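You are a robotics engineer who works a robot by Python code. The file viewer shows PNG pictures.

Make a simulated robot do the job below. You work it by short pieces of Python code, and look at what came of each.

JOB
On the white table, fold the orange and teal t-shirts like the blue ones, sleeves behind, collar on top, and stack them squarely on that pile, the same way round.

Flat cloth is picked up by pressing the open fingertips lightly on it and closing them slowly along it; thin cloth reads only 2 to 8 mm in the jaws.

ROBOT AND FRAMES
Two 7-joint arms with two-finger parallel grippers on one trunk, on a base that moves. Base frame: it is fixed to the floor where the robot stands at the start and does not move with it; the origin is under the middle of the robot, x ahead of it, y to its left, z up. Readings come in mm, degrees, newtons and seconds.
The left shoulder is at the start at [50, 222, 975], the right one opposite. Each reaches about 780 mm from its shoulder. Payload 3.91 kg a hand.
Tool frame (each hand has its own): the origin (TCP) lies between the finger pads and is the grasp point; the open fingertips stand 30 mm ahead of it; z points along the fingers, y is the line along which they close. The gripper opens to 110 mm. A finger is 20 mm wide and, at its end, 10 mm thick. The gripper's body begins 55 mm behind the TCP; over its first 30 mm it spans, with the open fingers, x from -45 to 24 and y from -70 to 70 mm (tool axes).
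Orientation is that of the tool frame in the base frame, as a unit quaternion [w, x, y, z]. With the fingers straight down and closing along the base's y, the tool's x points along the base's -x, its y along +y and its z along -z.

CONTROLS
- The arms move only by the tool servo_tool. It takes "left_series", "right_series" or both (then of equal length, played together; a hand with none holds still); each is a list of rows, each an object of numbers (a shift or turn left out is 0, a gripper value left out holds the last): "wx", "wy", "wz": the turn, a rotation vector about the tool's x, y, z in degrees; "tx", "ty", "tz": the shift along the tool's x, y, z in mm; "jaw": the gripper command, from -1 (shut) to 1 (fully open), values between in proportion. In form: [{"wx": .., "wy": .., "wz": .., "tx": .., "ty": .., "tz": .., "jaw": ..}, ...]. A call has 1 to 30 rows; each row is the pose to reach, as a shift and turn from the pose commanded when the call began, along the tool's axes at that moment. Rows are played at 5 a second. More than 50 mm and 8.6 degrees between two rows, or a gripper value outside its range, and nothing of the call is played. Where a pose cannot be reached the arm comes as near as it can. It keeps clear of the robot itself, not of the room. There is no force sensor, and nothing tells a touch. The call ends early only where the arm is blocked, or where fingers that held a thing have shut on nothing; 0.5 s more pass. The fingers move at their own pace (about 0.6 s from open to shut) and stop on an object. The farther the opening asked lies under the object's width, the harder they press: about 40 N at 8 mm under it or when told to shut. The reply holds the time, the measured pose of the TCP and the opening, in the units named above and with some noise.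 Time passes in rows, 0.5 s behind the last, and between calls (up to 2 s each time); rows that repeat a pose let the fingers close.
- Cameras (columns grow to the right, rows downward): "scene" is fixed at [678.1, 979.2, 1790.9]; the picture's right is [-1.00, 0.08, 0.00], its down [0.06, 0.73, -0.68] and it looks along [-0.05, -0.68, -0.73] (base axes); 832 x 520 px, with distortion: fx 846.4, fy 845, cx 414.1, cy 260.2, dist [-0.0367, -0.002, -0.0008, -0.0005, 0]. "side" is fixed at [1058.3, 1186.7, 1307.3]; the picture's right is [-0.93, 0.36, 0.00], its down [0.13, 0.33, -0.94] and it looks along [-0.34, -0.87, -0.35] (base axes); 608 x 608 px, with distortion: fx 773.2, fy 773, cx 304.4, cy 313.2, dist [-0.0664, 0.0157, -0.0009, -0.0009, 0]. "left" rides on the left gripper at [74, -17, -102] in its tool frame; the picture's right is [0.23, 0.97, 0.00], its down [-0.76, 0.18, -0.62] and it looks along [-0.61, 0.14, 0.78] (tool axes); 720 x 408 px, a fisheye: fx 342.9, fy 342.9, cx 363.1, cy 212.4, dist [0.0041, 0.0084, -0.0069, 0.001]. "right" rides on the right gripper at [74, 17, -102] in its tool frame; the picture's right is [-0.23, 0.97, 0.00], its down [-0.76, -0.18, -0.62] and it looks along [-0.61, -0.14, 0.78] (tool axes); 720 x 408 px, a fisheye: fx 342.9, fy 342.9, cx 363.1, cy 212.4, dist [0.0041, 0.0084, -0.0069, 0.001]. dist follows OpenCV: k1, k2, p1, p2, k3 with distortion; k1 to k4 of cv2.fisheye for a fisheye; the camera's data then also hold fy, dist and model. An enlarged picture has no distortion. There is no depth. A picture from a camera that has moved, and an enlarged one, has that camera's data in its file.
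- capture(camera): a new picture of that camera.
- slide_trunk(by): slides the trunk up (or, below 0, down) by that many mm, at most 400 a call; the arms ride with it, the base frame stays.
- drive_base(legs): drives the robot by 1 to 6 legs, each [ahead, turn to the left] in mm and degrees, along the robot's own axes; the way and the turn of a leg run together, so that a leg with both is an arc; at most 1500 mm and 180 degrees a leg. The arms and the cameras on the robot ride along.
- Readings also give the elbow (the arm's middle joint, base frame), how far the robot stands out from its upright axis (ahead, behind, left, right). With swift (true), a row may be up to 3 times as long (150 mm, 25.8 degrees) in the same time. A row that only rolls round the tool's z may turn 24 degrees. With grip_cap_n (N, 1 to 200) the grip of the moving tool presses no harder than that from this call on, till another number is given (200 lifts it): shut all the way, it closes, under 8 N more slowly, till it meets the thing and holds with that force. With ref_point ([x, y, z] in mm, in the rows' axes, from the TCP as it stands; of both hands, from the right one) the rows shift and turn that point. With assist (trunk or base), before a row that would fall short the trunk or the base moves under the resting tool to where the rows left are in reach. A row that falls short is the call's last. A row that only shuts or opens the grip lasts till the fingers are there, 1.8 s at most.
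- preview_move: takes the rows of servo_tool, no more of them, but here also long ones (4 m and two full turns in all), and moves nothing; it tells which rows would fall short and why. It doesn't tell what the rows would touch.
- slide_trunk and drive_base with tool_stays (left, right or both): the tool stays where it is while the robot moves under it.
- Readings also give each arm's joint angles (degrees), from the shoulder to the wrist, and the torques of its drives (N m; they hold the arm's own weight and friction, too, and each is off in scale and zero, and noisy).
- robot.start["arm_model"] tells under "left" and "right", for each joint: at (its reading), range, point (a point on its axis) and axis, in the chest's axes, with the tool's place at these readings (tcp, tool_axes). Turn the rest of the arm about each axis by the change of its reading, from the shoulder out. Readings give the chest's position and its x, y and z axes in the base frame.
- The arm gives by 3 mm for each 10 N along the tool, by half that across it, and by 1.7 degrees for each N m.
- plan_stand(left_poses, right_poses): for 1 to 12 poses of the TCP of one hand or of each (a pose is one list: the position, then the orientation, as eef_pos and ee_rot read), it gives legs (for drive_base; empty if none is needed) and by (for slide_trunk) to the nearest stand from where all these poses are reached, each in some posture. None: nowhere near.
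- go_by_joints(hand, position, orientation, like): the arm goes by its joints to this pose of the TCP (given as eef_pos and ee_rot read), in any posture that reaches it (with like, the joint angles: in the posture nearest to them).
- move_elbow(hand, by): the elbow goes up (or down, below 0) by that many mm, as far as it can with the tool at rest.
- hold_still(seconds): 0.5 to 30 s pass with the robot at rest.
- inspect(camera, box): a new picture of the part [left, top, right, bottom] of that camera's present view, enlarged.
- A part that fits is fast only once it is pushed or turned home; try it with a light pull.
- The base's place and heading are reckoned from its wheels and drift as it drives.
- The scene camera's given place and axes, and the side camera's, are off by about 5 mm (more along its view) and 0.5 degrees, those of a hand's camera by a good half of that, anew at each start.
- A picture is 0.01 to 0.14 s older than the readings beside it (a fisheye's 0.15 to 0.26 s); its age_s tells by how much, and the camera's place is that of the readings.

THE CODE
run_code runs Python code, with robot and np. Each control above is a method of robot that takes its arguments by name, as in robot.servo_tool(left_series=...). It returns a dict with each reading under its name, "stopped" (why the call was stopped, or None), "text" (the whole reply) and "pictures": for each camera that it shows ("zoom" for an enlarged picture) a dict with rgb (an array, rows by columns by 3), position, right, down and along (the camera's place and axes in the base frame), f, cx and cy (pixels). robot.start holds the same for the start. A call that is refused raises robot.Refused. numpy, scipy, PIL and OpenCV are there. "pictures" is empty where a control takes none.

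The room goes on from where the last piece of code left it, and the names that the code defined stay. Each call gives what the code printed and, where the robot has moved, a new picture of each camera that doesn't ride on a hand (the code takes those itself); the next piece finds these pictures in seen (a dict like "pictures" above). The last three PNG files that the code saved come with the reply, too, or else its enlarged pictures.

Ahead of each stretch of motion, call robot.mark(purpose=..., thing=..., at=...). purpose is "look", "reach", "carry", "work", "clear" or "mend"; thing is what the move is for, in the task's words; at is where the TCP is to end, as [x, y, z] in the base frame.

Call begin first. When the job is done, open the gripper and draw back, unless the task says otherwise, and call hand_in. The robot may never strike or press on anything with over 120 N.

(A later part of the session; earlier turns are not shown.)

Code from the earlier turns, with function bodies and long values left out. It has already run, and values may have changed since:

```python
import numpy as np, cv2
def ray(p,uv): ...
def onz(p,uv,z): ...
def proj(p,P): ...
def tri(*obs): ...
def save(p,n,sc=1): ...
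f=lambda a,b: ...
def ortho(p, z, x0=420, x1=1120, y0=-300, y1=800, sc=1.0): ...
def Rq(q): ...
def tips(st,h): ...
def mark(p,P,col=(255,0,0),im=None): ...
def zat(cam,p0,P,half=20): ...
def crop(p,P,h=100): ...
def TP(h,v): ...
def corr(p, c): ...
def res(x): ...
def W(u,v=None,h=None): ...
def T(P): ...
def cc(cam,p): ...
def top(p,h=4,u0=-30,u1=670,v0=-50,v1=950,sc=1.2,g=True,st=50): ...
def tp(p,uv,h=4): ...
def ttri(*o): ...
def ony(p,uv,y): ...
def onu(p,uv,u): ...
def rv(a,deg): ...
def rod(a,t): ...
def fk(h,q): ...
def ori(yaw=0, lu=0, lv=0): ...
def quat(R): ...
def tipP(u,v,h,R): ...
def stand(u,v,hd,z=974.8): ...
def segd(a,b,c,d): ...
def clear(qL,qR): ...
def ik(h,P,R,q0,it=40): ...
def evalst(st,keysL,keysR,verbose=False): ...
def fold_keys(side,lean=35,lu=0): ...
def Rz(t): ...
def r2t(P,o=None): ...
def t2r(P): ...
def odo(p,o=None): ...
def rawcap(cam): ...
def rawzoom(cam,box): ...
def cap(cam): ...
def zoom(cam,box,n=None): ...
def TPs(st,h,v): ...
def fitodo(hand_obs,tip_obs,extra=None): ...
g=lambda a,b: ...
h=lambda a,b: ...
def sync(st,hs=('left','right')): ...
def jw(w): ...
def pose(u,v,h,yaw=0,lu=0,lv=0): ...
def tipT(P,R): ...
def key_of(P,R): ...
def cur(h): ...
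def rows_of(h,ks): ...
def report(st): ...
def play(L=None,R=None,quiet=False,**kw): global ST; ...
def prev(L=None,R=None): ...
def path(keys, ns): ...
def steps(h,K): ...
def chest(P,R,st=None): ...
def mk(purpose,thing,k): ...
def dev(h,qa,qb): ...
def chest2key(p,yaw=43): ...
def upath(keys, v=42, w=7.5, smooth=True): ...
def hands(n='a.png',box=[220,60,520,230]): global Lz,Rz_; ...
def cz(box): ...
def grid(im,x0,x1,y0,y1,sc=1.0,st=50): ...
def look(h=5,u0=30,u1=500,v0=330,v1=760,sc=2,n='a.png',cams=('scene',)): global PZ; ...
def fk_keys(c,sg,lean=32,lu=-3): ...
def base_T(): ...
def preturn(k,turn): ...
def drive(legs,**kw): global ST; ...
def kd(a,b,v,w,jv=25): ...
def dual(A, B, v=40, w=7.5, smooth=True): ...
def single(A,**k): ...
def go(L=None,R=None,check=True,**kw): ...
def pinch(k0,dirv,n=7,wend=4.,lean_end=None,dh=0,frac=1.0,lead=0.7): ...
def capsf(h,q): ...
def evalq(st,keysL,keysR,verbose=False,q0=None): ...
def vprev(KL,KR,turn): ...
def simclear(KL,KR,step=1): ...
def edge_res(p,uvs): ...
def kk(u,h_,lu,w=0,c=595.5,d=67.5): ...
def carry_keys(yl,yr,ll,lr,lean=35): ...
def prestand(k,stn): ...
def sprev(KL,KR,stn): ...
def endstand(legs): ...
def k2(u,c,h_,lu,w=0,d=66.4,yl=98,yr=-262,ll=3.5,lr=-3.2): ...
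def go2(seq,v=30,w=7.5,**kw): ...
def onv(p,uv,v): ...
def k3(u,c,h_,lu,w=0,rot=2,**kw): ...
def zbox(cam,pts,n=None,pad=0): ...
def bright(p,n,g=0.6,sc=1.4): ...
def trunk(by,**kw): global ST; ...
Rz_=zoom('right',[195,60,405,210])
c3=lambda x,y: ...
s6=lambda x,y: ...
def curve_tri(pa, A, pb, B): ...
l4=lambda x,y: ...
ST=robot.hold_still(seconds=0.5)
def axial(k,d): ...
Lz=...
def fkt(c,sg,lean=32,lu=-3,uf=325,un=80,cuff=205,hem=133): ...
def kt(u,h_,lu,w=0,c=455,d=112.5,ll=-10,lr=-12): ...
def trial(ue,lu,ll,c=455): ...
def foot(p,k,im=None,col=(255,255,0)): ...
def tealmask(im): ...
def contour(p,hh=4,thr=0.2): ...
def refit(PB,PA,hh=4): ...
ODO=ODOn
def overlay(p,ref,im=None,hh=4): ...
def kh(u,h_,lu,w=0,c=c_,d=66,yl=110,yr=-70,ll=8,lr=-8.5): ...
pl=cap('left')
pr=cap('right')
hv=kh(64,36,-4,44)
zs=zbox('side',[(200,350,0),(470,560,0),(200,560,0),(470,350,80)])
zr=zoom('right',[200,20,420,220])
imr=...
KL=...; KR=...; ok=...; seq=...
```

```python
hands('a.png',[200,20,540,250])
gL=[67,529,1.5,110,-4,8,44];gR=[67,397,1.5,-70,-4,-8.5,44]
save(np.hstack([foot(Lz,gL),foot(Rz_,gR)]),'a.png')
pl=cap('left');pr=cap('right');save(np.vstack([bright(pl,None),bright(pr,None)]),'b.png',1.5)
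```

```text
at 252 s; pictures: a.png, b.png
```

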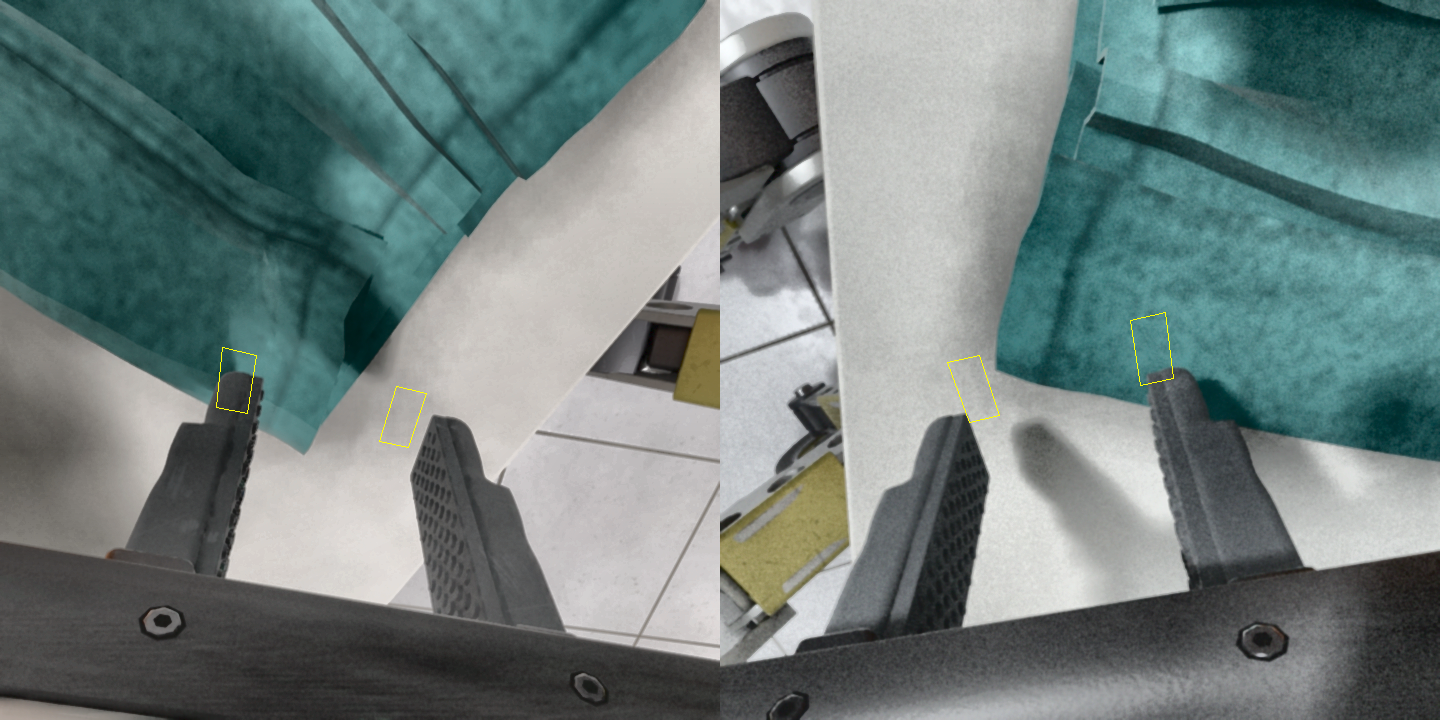

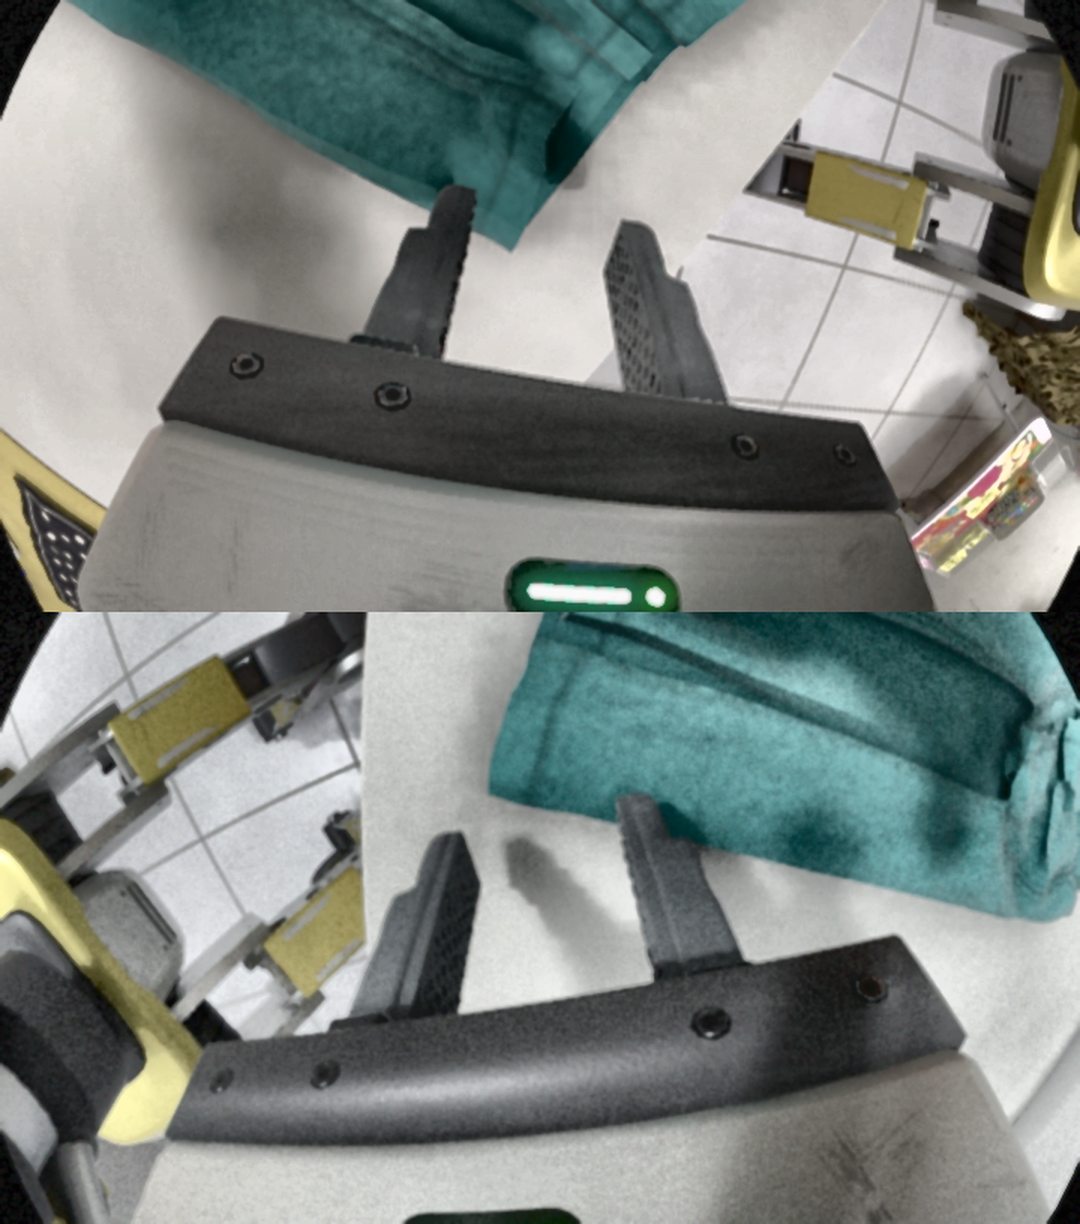

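```python
print('L corner',tp(Lz,[(305,453),(360,375),(468,237)],6).round(0),'R corner',tp(Rz_,[(996-720,370),(1020-720,245),(1060-720,125)],6).round(0))
gL=[73,522,2.0,110,-3,8,44];gR=[61,398,2.0,-70,-3,-8.5,44]
dv=(0.94,0.342)
PL=pinch(gL,dv,7,lean_end=(-2,7),dh=0.3);PR=pinch(gR,dv,7,lean_end=(-2,-8),dh=0.3)
KL,KR=dual([cur('left'),gL],[cur('right'),gR],v=18)
print(simclear(np.vstack([KL,PL]),np.vstack([KR,PR])),PL[-1],PR[-1])
save(np.hstack([foot(Lz,gL),foot(Rz_,gR)]),'a.png')
for k_ in (gL,gR):
    R_=ori(*k_[3:6]);print([round(float((R_@np.array([x_,y_,0]))[2]+k_[2]),1) for y_ in(-32,-22,22,32) for x_ in(-10,10)])
```

```text
L corner [[ 62. 545.   6.]
 [ 62. 515.   6.]
 [ 58. 468.   6.]] R corner [[ 48. 397.   6.]
 [ 52. 429.   6.]
 [ 60. 456.   6.]]
[(21, 87, 0), (23, 85, 0), (24, 85, 0), (24, 89, 0), (23, 93, 0), (22, 97, 0), (22, 100, 0), (22, 103, 0), (22, 106, 0), (22, 109, 0), (22, 109, 0)] [ 91.8 528.8   2.3 110.   -2.    7.    0. ] [ 79.8 404.8   2.3 -70.   -2.   -8.    0. ]
[0.6, 3.5, 0.5, 3.5, 0.5, 3.5, 0.5, 3.4]
[-2.4, 0.0, -1.4, 1.0, 3.0, 5.4, 4.0, 6.4]
at 252 s; pictures: a.png
```

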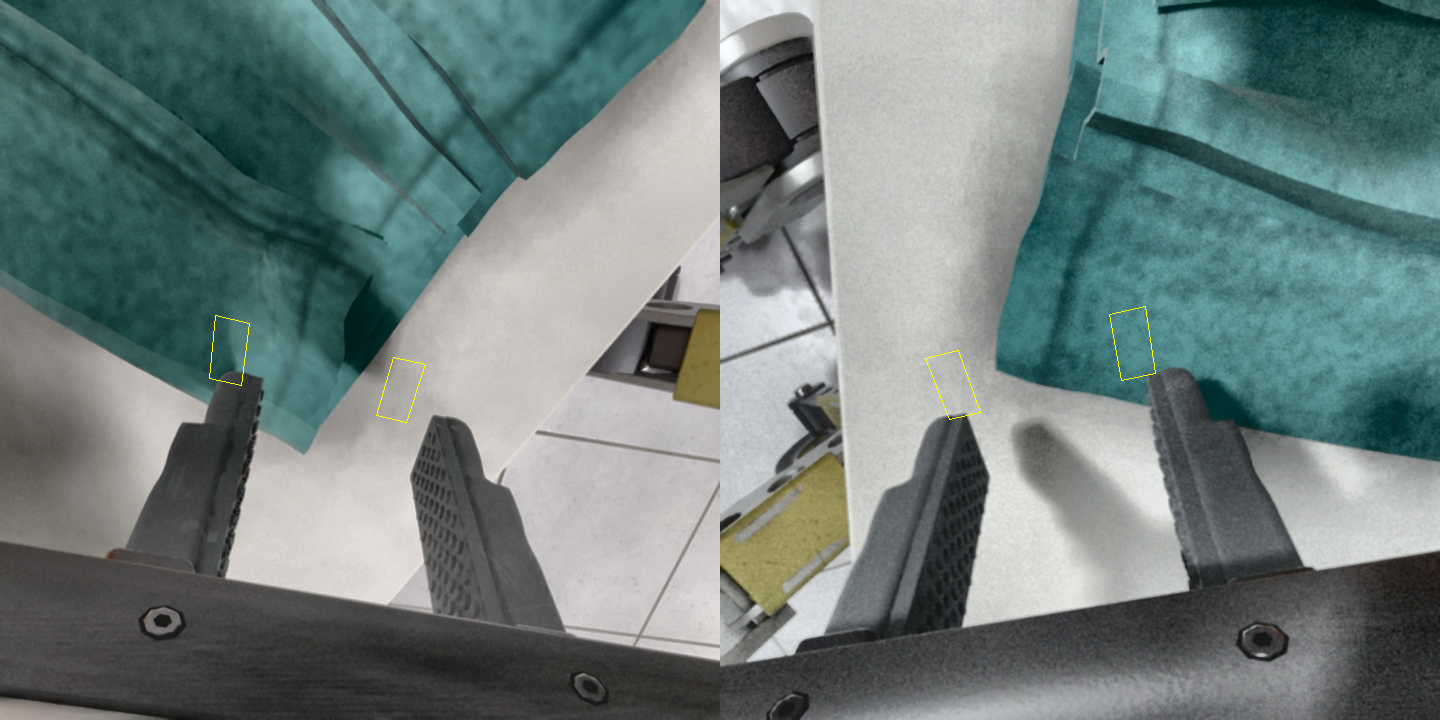

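```python
gL=[73,523,2.6,110,-7,8,44];gR=[61,403.5,2.5,-70,-1.5,-8.5,44]
PL=pinch(gL,dv,7,lean_end=(-5,8),dh=-0.2);PR=pinch(gR,dv,7,lean_end=(-0.5,-8.5),dh=-0.2)
KL,KR=dual([cur('left'),gL],[cur('right'),gR],v=18)
sc_=simclear(np.vstack([KL,PL]),np.vstack([KR,PR]));print(sc_)
if min(x[0] for x in sc_)>=11:
    mk('reach','teal t-shirt hem',PR[-1])
    ok=go(L=np.vstack([KL,PL]),R=np.vstack([KR,PR]))
    hands('a.png',[200,20,540,250])
```

```text
[(17, 88, 0), (13, 91, 0), (10, 93, 0), (11, 96, 0), (12, 100, 0), (12, 104, 0), (13, 107, 0), (13, 110, 0), (13, 113, 0), (13, 115, 0), (13, 115, 0)]
at 252 s; pictures: none, as the robot has not moved
```

```python
gL=[73,523.5,2.9,110,-7.5,9.5,44];gR=[61,403.5,2.7,-70,-1,-10,44]
PL=pinch(gL,dv,7,lean_end=(-5.5,9.5),dh=-0.2);PR=pinch(gR,dv,7,lean_end=(0,-10),dh=-0.2)
KL,KR=dual([cur('left'),gL],[cur('right'),gR],v=18)
sc_=simclear(np.vstack([KL,PL]),np.vstack([KR,PR]));print(sc_)
if min(x[0] for x in sc_)>=12:
    mk('reach','teal t-shirt hem',PR[-1])
    ok=go(L=np.vstack([KL,PL]),R=np.vstack([KR,PR]))
    hands('a.png',[200,20,540,250])
```

```text
[(18, 88, 0), (15, 90, 0), (13, 91, 0), (14, 95, 0), (15, 99, 0), (15, 103, 0), (15, 106, 0), (15, 108, 0), (15, 111, 0), (15, 114, 0), (15, 114, 0)]
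left tip [ 91.9 529.8   5.3 110.2  -5.7   9.5] w 4.8 err [ 0.  -0.5  2.5] q [98, 36, -94, 116, -82, 77, -24] tq [8.96, -1.28, 4.15, -1.21, -0.19, -0.11, -0.01]
right tip [ 79.4 410.7   4.9 -70.   -0.1 -10.2] w 4.2 err [-0.4  0.3  2.4] q [119, 26, -111, 131, -81, 60, 24] tq [5.95, 0.01, 1.79, -2.98, -0.09, 0.37, -0.05]
t 254.4 chest [-189.5  276.4  194.7] stopped None
at 254 s; pictures: scene, side, a.png
```

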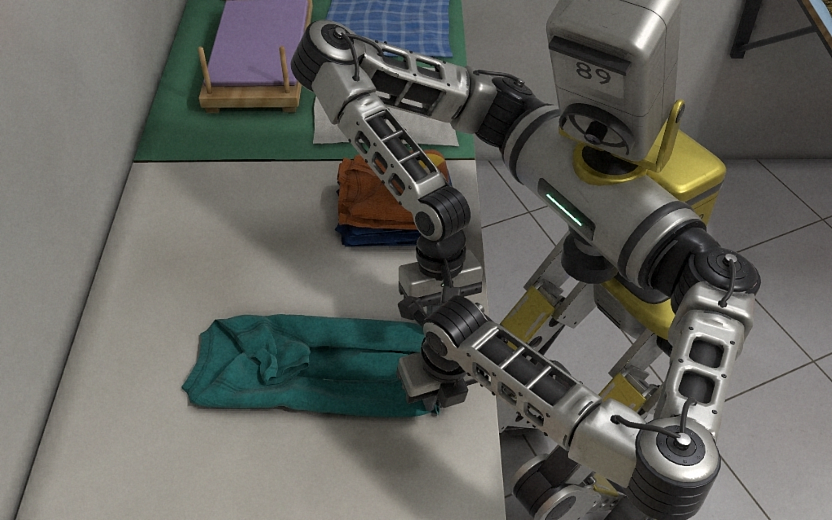

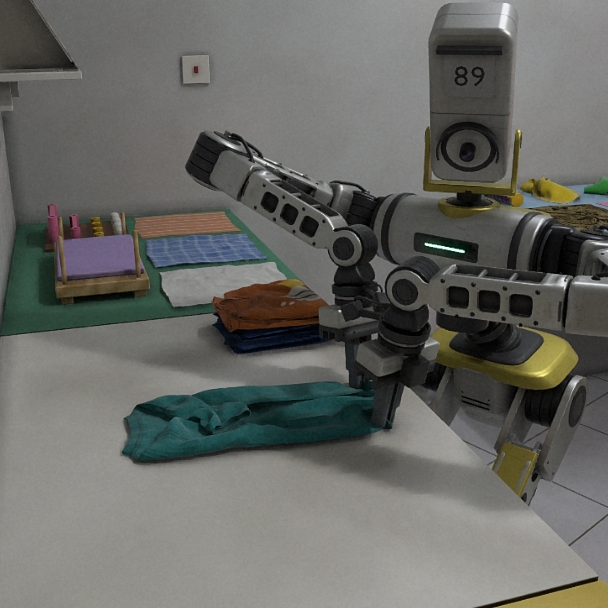

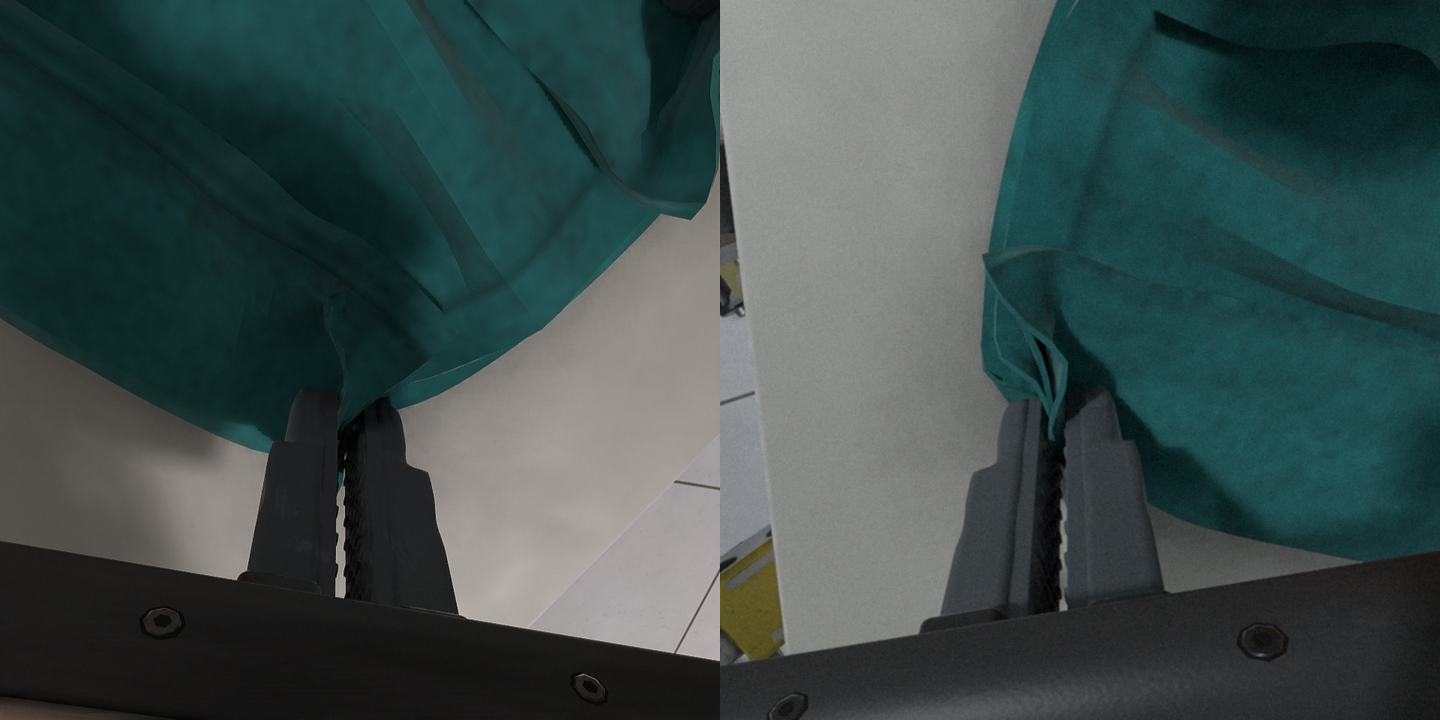

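```python
def kh(u,h_,lu,w=0,c=458,d=66,yl=108,yr=-72,ll=8,lr=-8.5,e=5): return [u+e,c+d,h_,yl,lu,ll,w],[u-e,c-d,h_,yr,lu,lr,w]
seq=[kh(80,22,-3,c=466,d=63,yl=110,yr=-70,ll=9,lr=-9.5),kh(66,80,-4,c=461),kh(62,140,-3),kh(64,185,0)]
mk('work','teal t-shirt hem',seq[-1][1])
ok=go2(seq,v=28)
look(8,130,480,280,620,2.2,'a.png',('scene',))
bright(zbox('side',[(30,280,0),(480,640,0),(30,640,0),(30,280,200)]),'c.png',sc=1.6)
pl=cap('left');pr=cap('right');save(np.vstack([bright(pl,None),bright(pr,None)]),'b.png',1.5)
```

```text
8 rows; clearance 23 75
left tip [ 68.8 523.2 185.7 107.9  -0.2   7.9] w 4.5 err [-0.3 -0.8  0.7] q [116, 31, -81, 102, -57, 100, -26] tq [9.98, -0.77, 4.68, -2.37, 0.0, -0.25, 0.05]
right tip [ 59.1 392.4 185.1 -72.1  -0.1  -8.4] w 4.2 err [0.  0.4 0.1] q [135, 29, -90, 119, -49, 84, 15] tq [6.12, -0.87, 3.66, -5.7, -0.13, -0.21, -0.03]
t 256.6 chest [-189.1  276.7  194.2] stopped None
at 257 s; pictures: scene, side, a.png, c.png, b.png
```

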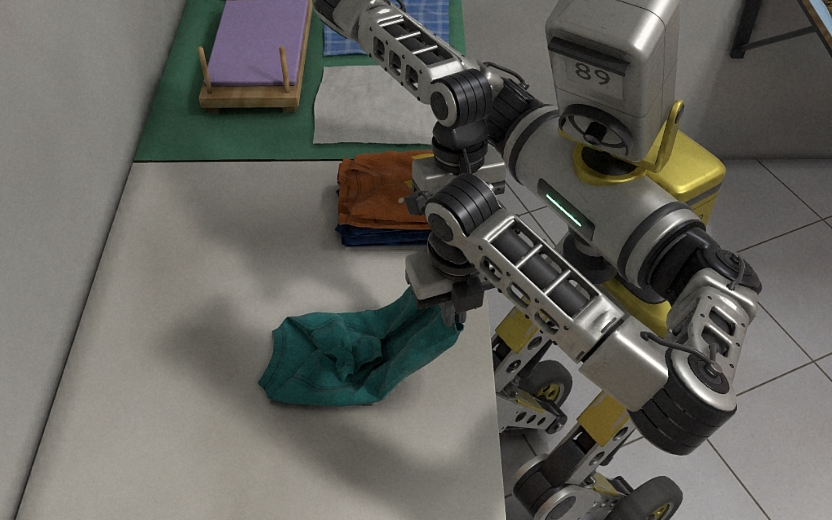

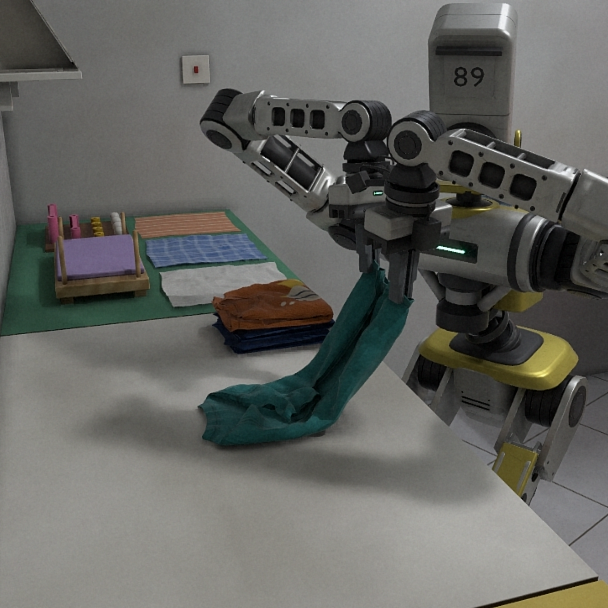

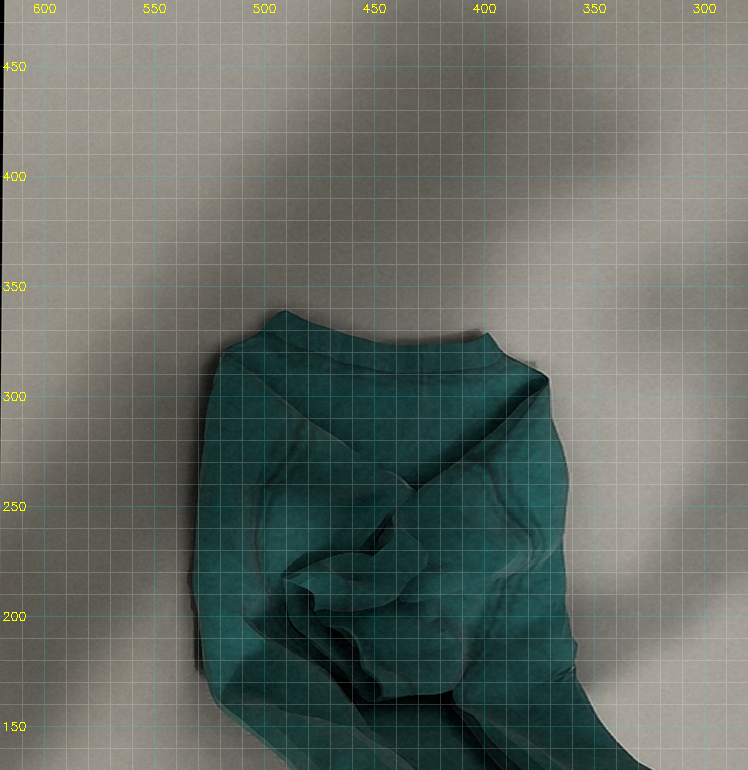

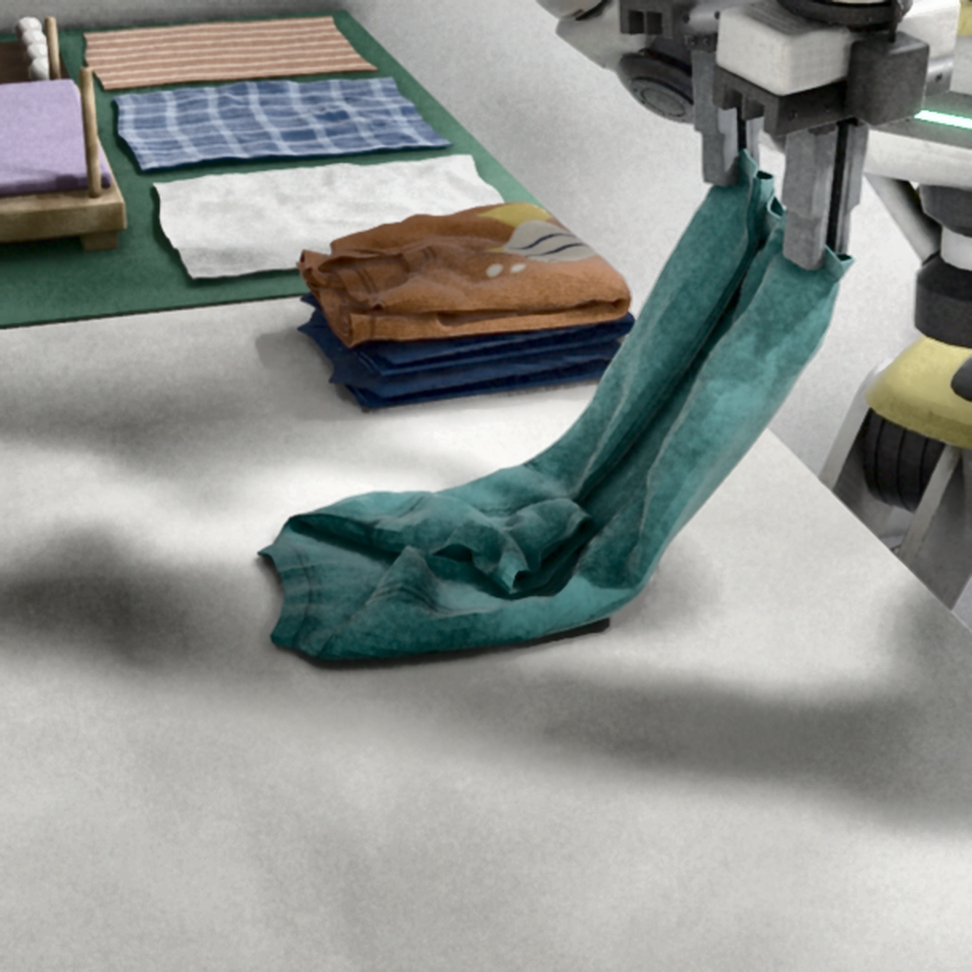

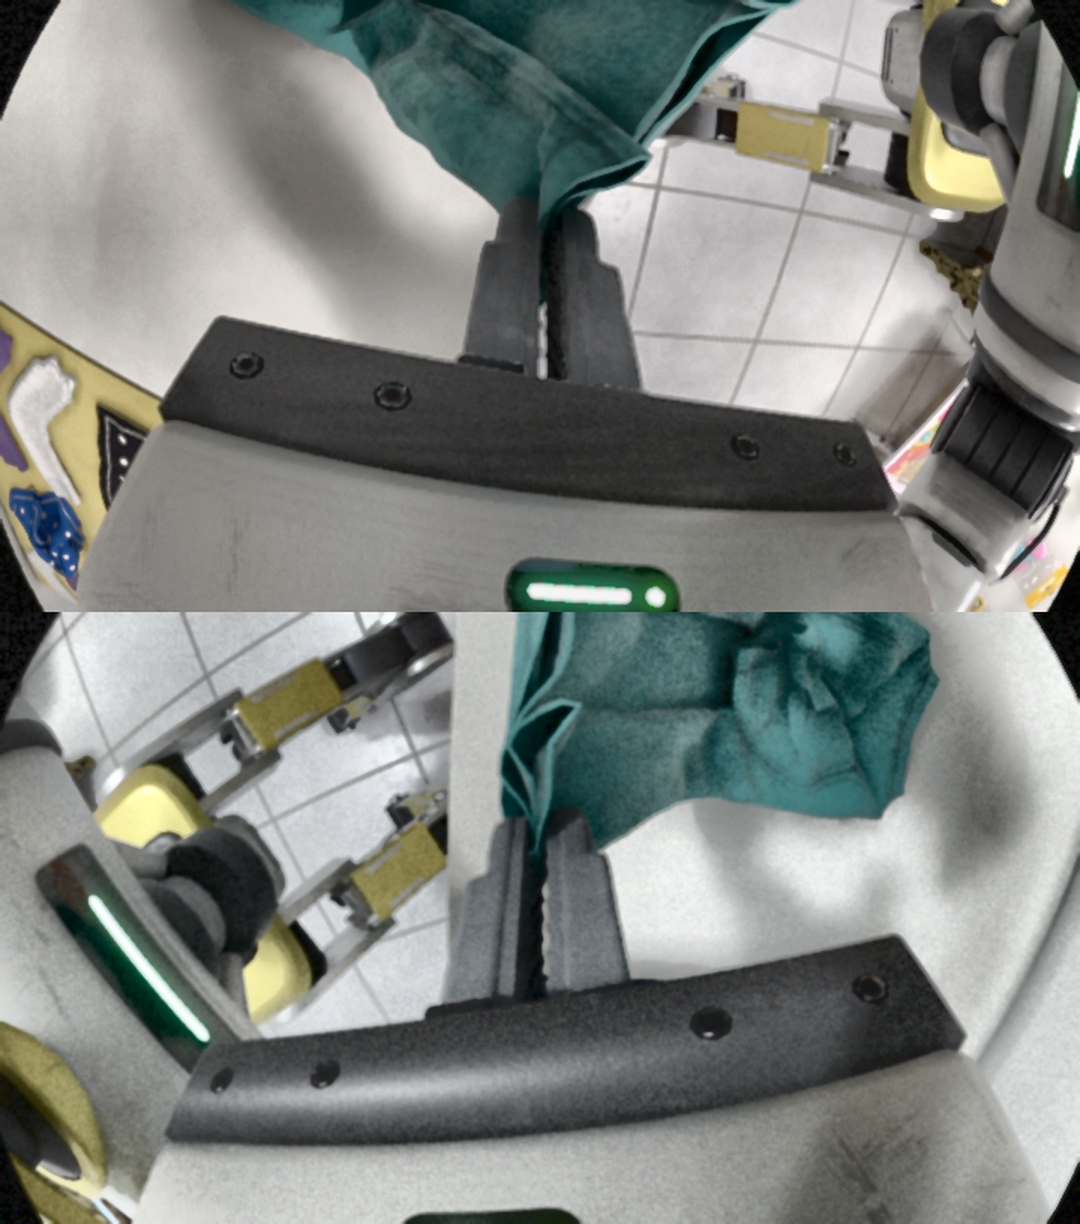

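```python
legs=[[9,-27]];stn=endstand(legs);print(stn)
def kh2(u,h_,lu,w=0,c=446,**k): return kh(u,h_,lu,w,c=c,e=6,yl=104,yr=-76,ll=9,lr=-11,**k)
fold=[kh2(120,182,4,c=455),kh2(185,150,12,c=452),kh2(240,90,22,c=448),kh2(268,34,28),kh2(298,36,24),kh2(312,70,12)]
print(evalq(stn,[a_[:6] for a_,b_ in fold],[b_[:6] for a_,b_ in fold],True))
print(sprev([a_ for a_,b_ in fold],[b_ for a_,b_ in fold],stn))
```

```text
(np.float64(-180.62819104481025), np.float64(279.65954060816364), np.float64(5.560831359453516))
[129.  58. -96. 112. -51. 102. -22.] [126.   9. -88.  96. -51.  82. -10.] 0 0 0 0 19 145
[ 123.   47. -104.   95.  -52.  101.  -32.] [117.   8. -92.  83. -50.  86. -24.] 0 0 0 0 19 193
[ 113.   34. -110.   74.  -51.  103.  -43.] [106.   4. -97.  65. -49.  91. -38.] 0 0 0 0 18 189
[ 104.   25. -113.   58.  -50.  105.  -51.] [  98.   -1. -100.   49.  -48.   95.  -49.] 0 0 0 0 17 184
[ 103.   21. -113.   50.  -52.  104.  -55.] [  98.   -4. -101.   40.  -51.   96.  -54.] 0 0 0 0 18 180
[ 110.   27. -111.   61.  -56.   96.  -51.] [ 105.    0. -101.   52.  -55.   88.  -48.] 0 0 0 0 19 185
(0, 17, 145, 40)
every row is in reach
at 257 s; pictures: scene, side
```

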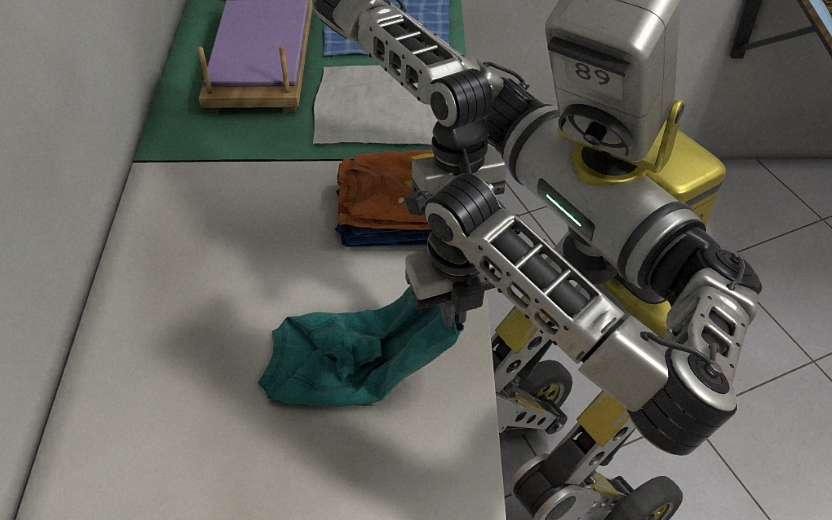

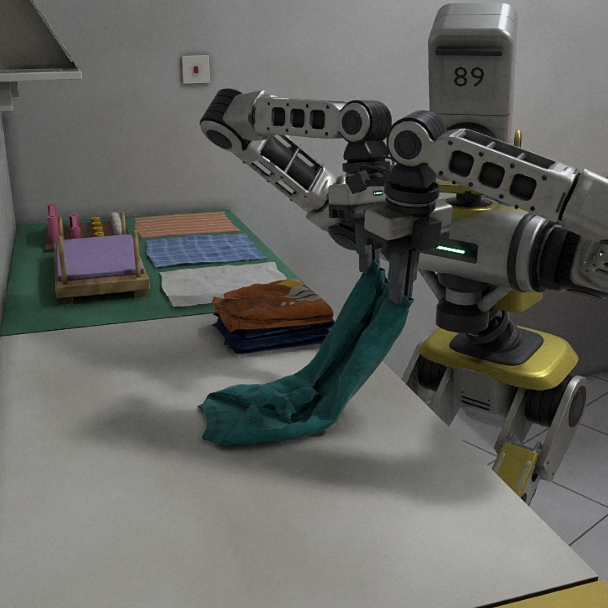

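```python
lay=[k3(50,134,260,10),k3(50,134,225,14),k3(88,134,215,20),k3(125,134,185,27),k3(164,133,145,34),k3(185,133,100,44),k3(215,133,99,40),k3(245,133,100,32),k3(258,133,117,22)]
for t_ in (-30,-32,-34):
    stn=endstand([[10,t_]]);print(np.round(stn,1))
    print(' fold',sprev([a_ for a_,b_ in fold],[b_ for a_,b_ in fold],stn)[:160])
    print(' ',evalq(stn,[a_[:6] for a_,b_ in fold],[b_[:6] for a_,b_ in fold]),evalq(stn,[a_[:6] for a_,b_ in lay],[b_[:6] for a_,b_ in lay]))
```

```text
[-179.6  279.7    2.6]
 fold every row is in reach
  (0, 17, 141, 31) (3, 16, 120, 27)
[-179.6  279.6    0.6]
 fold every row is in reach
  (0, 17, 138, 23) (0, 16, 120, 29)
[-179.6  279.4   -1.4]
 fold right hand would fall short: row 5 (row 5: joint 2 at its end (1 is at the shoulder); short by 6.0 mm and 1.0 degrees; another posture of the arm reaches the la
  (4, 17, 136, 20) (0, 16, 120, 36)
at 257 s; pictures: scene, side
```

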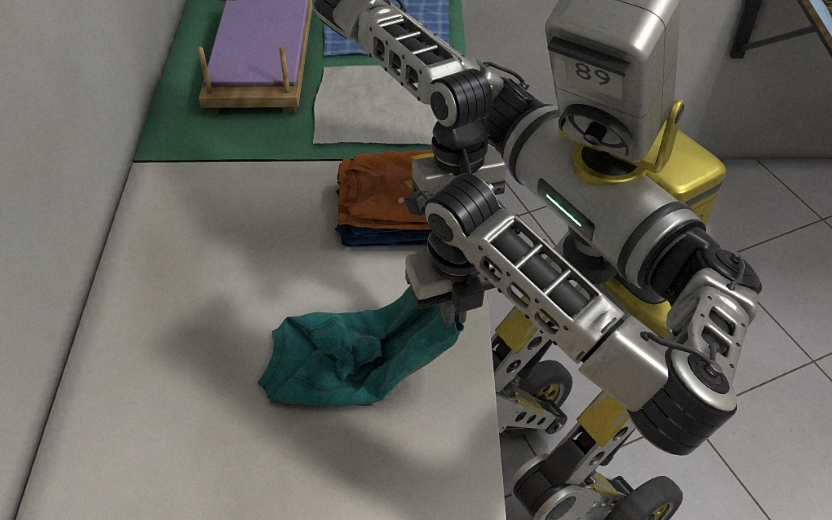

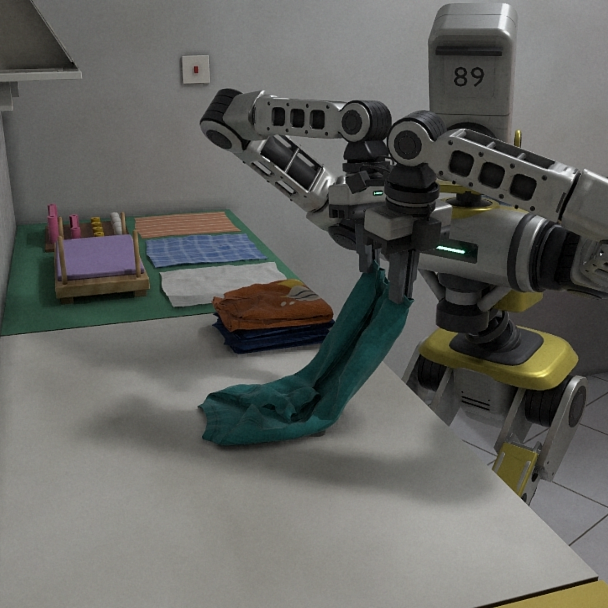

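```python
PB={'left':cap('left'),'right':cap('right')}
mk('work','teal t-shirt hem',cur('right'))
drive([[10,-31]],tool_stays='both')
PA={'left':rawcap('left'),'right':rawcap('right')}
save(np.vstack([np.hstack([PB[x]['rgb'],PA[x]['rgb']]) for x in PB]),'a.png')
print(base_T())
zd=zbox('scene',[(20,380,170),(120,540,170),(20,540,230),(120,380,230)])
ze=zbox('side',[(20,380,170),(120,540,170),(20,540,230),(120,380,230)])
P_=r2t(np.vstack([tips(ST,'right'),tips(ST,'left')]))
save(mark(zd,P_,im=bright(zd,None)),'b.png',1.5);save(mark(ze,P_,im=bright(ze,None)),'c.png',1.8)
```

```text
[310.8, 93.6, -2.9] None []
left tip [ 71.7 521.5 184.8 107.5  -0.1   7.8] w 4.5 err [0. 0. 0.] q [124, 70, -78, 127, -47, 109, -4] tq [5.29, -4.46, 3.28, -3.54, 0.07, -0.16, 0.0]
right tip [ 61.  390.5 185.  -72.9  -0.2  -8.2] w 4.2 err [0. 0. 0.] q [130, 2, -83, 99, -51, 83, -6] tq [6.58, 2.4, 4.08, -5.57, 0.06, -0.01, -0.04]
t 261.8 chest [-179.7  279.9  193.7] stopped None
(array([-179.7,  279.9,  193.7]), np.float64(0.947415948725405))
at 262 s; pictures: scene, side, a.png, b.png, c.png
```

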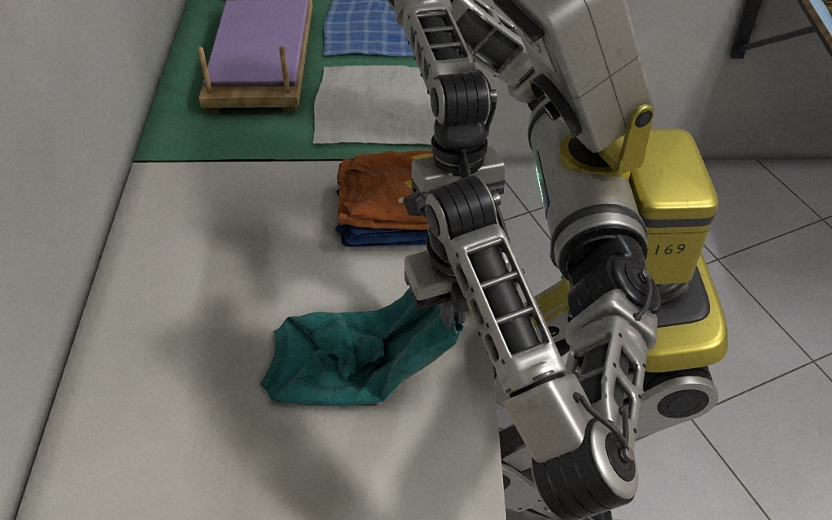

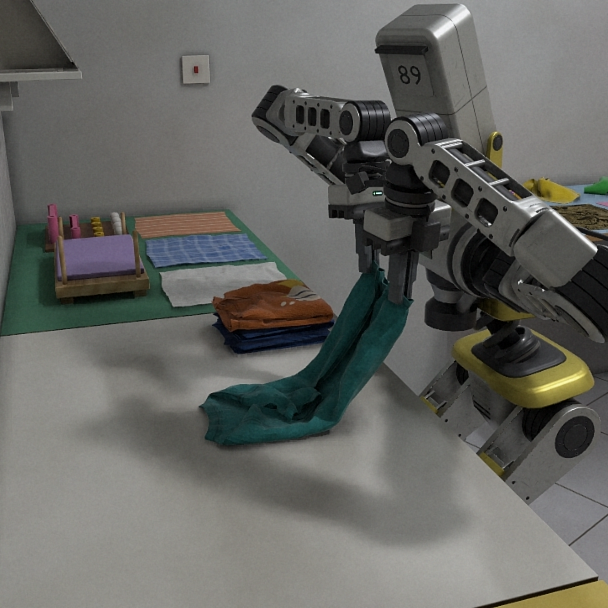

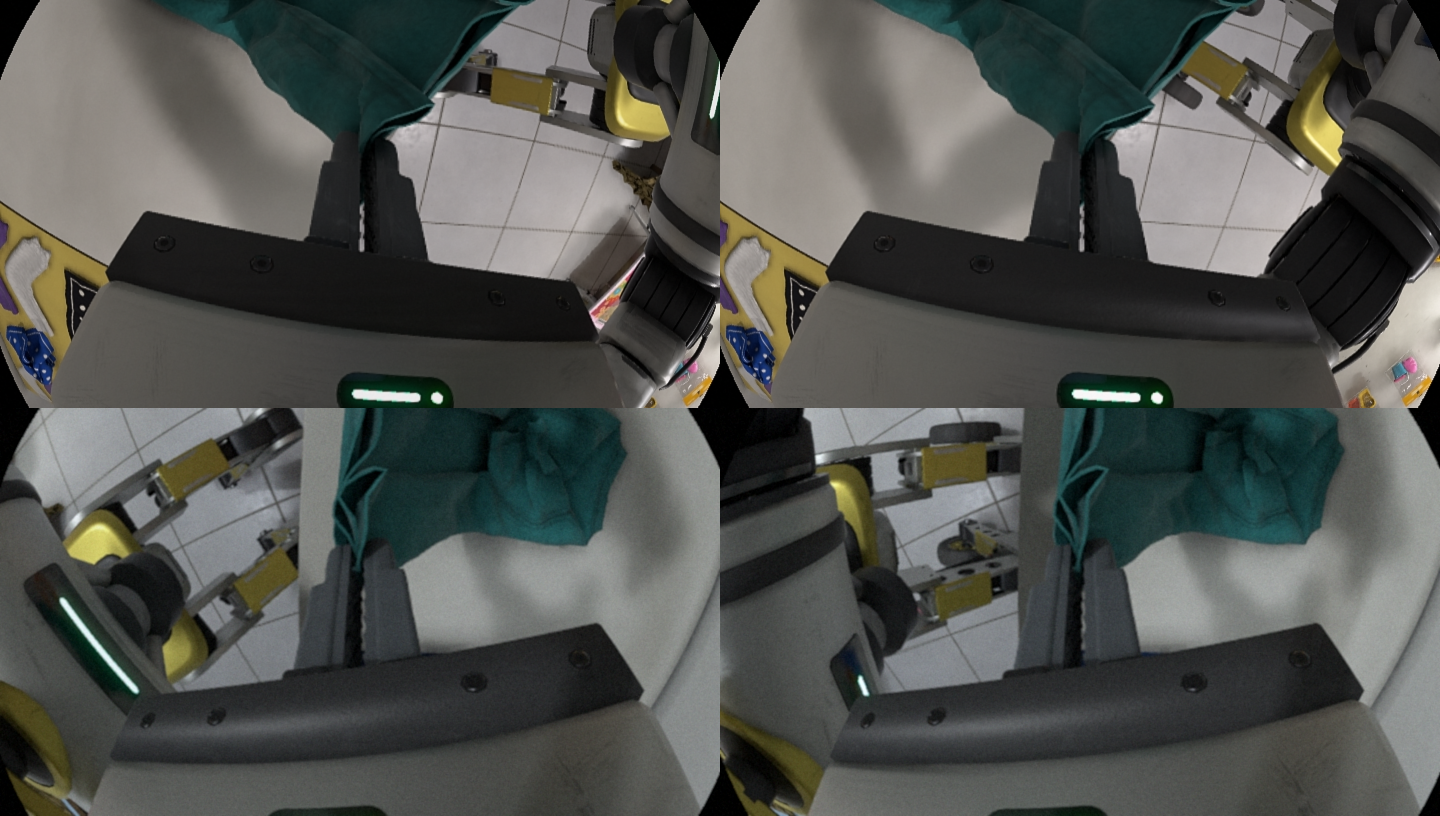

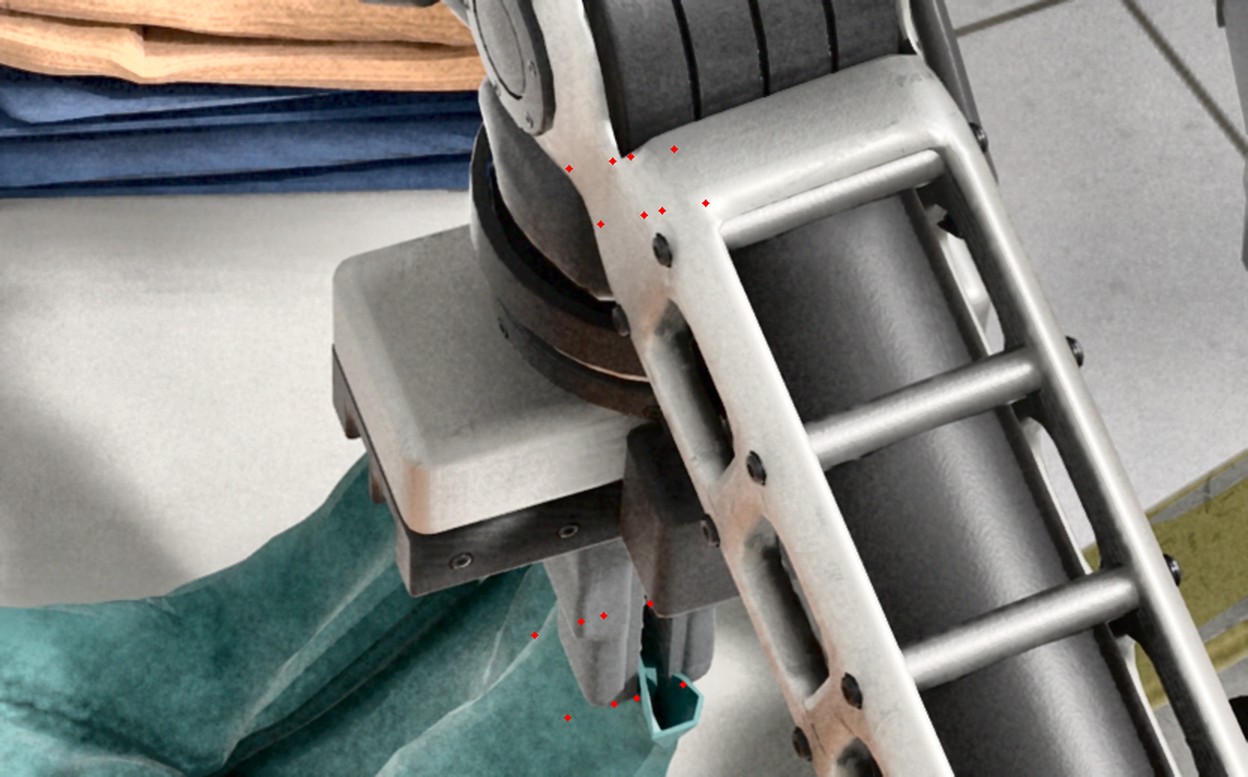

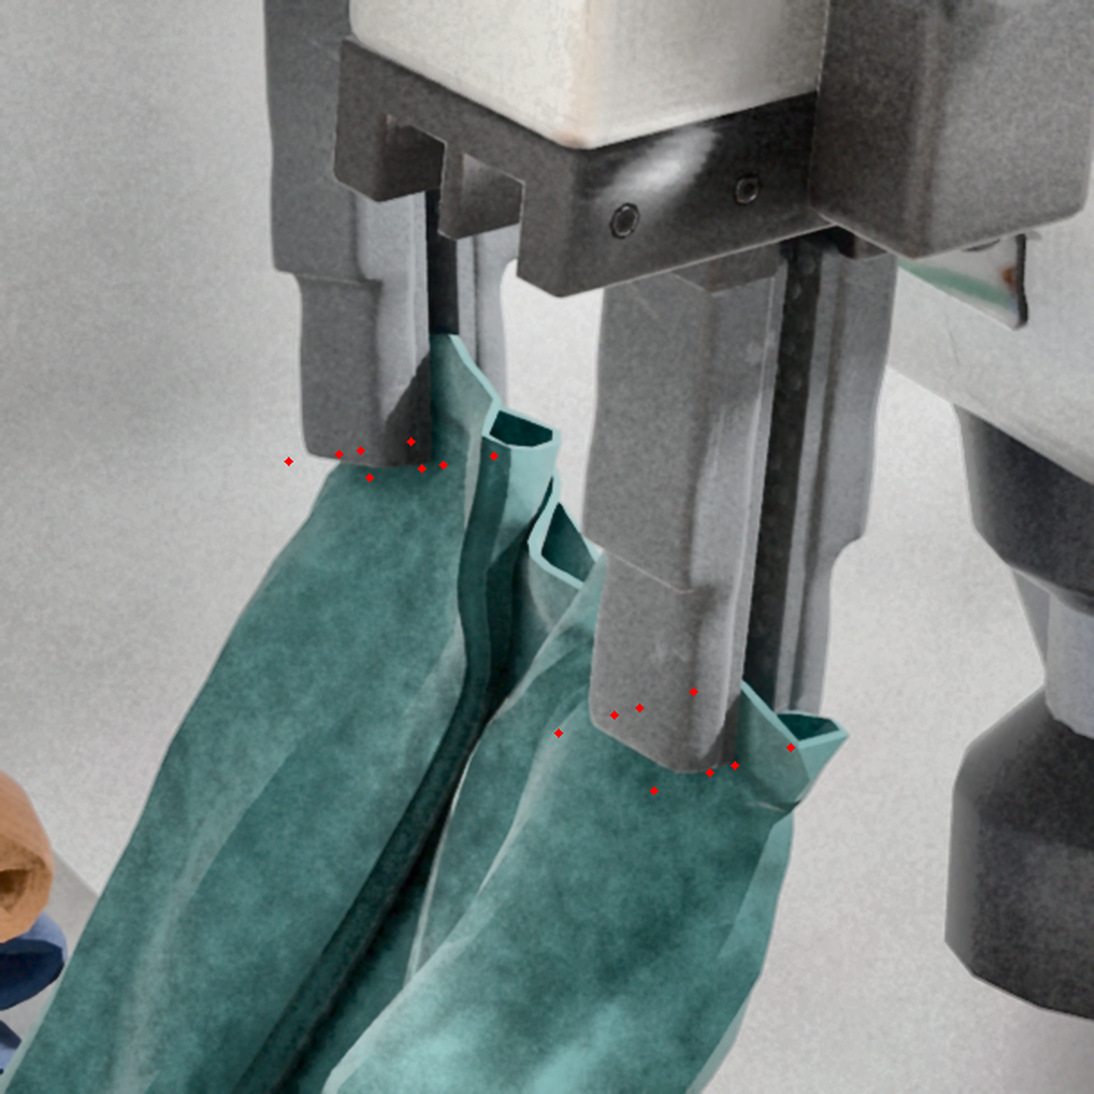

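```python
def edgepts(p,vs=(330,360,390,420,450,480),span=14):
    out=[];gim=cv2.GaussianBlur(p['rgb'].astype(np.float32),(0,0),0.7)
    for v_ in vs:
        us=np.arange(-span,span,0.25);uv=proj(odo(p),[W(u_,v_,1) for u_ in us]).astype(np.float32)
        if uv.min()<2 or uv[:,1].max()>p['rgb'].shape[0]-3: continue
        val=cv2.remap(gim,uv[None,:,0],uv[None,:,1],cv2.INTER_LINEAR)[0];d_=np.linalg.norm(val[6:]-val[:-6],axis=1);j=d_.argmax()+3
        out.append(uv[j]);print(v_,us[j],d_.max().round(),end=' | ')
    print();return out
eR_=edgepts(PA['right'],(290,310,330,350,370,390,410,430))
iL=tips(ST,'left');iR=tips(ST,'right')
def nearest(p,P,uv): return P[np.linalg.norm(proj(p,r2t(P))-uv,axis=1).argmin()]
obs=[(ze,nearest(ze,iL,np.array((710,773))/1.8),np.array((735,766))/1.8,0.001),(ze,nearest(ze,iR,np.array((422,468))/1.8),np.array((432,465))/1.8,0.001),(zd,nearest(zd,iL,np.array((614,704))/1.5),np.array((637,699))/1.5,0.001)]
o_=fitodo([],obs,lambda o:[0.7*x for x in edge_res(PA['right'],eR_)(o)]+[(o[2]-ODO[2])/0.006])
print(ODO[:2],np.degrees(ODO[2]))
```

```text
290 1.75 39.0 | 310 2.5 29.0 | 330 -5.75 8.0 | 350 2.75 19.0 | 370 -13.25 27.0 | 390 3.75 21.0 | 410 4.0 38.0 | 430 4.5 35.0 | 
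odo [5.7 1.3] 0.01 [ -0.1   0.1   0.6  -0.2  -0.4  -0.1  -0.2   0.2  -5.7   0.1 -11.2   0.6   0.6   0.9   1.5]
[9.7 4.5] -0.5155717182806825
at 262 s; pictures: none, as the robot has not moved
```

```python
eR_=[e_ for i_,e_ in enumerate(eR_) if i_ not in (2,4)]
ODO=fitodo([],obs,lambda o:[0.7*x for x in edge_res(PA['right'],eR_)(o)]+[(o[2]-ODO[2])/0.006])
print(cur('left'),cur('right'),base_T())
look(8,130,400,330,570,3,'a.png',('scene',))
```

```text
odo [5.5 1.8] -0.13 [-0.1  0.   0.9 -0.3 -0.3 -0.1 -0.6 -0.2 -0.2  0.3  0.4  0.6  1.1]
[ 67.5 520.2 184.8 107.8  -0.1   7.8   0. ] [ 57.6 389.1 185.  -72.5  -0.2  -8.2   0. ] (array([-182.3,  277. ,  193.7]), np.float64(1.3347458065057916))
at 262 s; pictures: a.png
```

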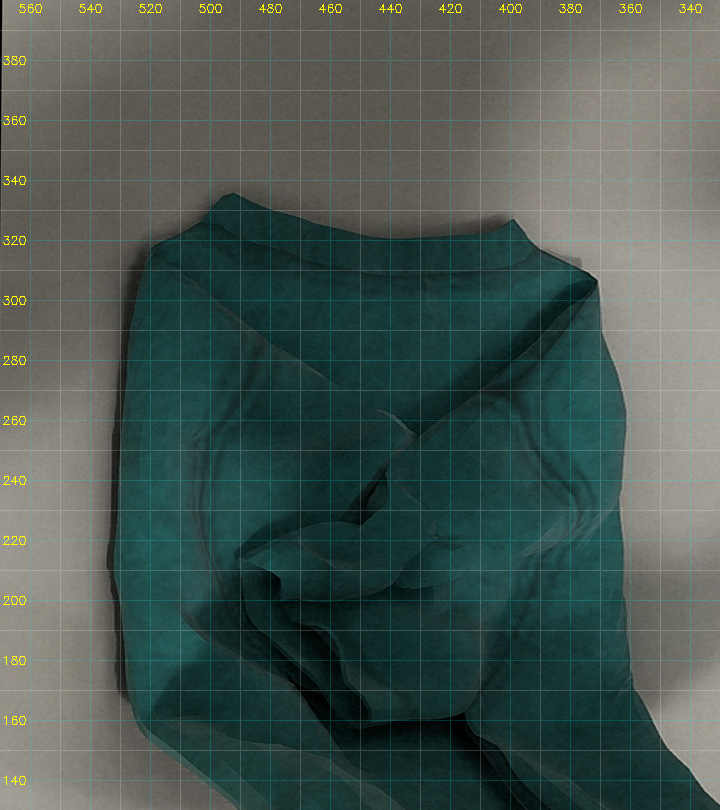

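```python
def kh2(u,h_,lu,w=0,c=449,**k): return kh(u,h_,lu,w,c=c,e=5,yl=104,yr=-76,ll=9,lr=-11,**k)
fold=[kh2(125,180,4,c=453),kh2(190,146,12,c=451),kh2(243,88,21,c=450),kh2(270,36,28)]
mk('work','teal t-shirt hem',fold[-1][1])
ok=go2(fold,v=28)
look(15,90,380,330,570,3,'a.png',('scene',))
bright(zbox('side',[(90,350,0),(360,550,0),(90,550,0),(360,350,100)]),'c.png',sc=1.6)
hands('b.png',[140,0,600,300])
```

```text
12 rows; clearance 16 102
left tip [274.9 514.5  36.2 103.8  28.1   8.7] w 4.5 err [-0.  -0.6  0.2] q [100, 34, -102, 64, -58, 109, -46] tq [13.93, -0.99, 4.69, -0.98, 0.26, 0.16, 0.07]
right tip [264.5 383.   36.1 -75.8  28.  -11.2] w 4.2 err [-0.5 -0.1  0.1] q [95, -12, -95, 34, -53, 101, -54] tq [11.4, 0.11, 2.85, -1.86, 0.34, 0.07, 0.02]
t 265.0 chest [-182.4  276.8  193.7] stopped None
at 265 s; pictures: scene, side, a.png, c.png, b.png
```

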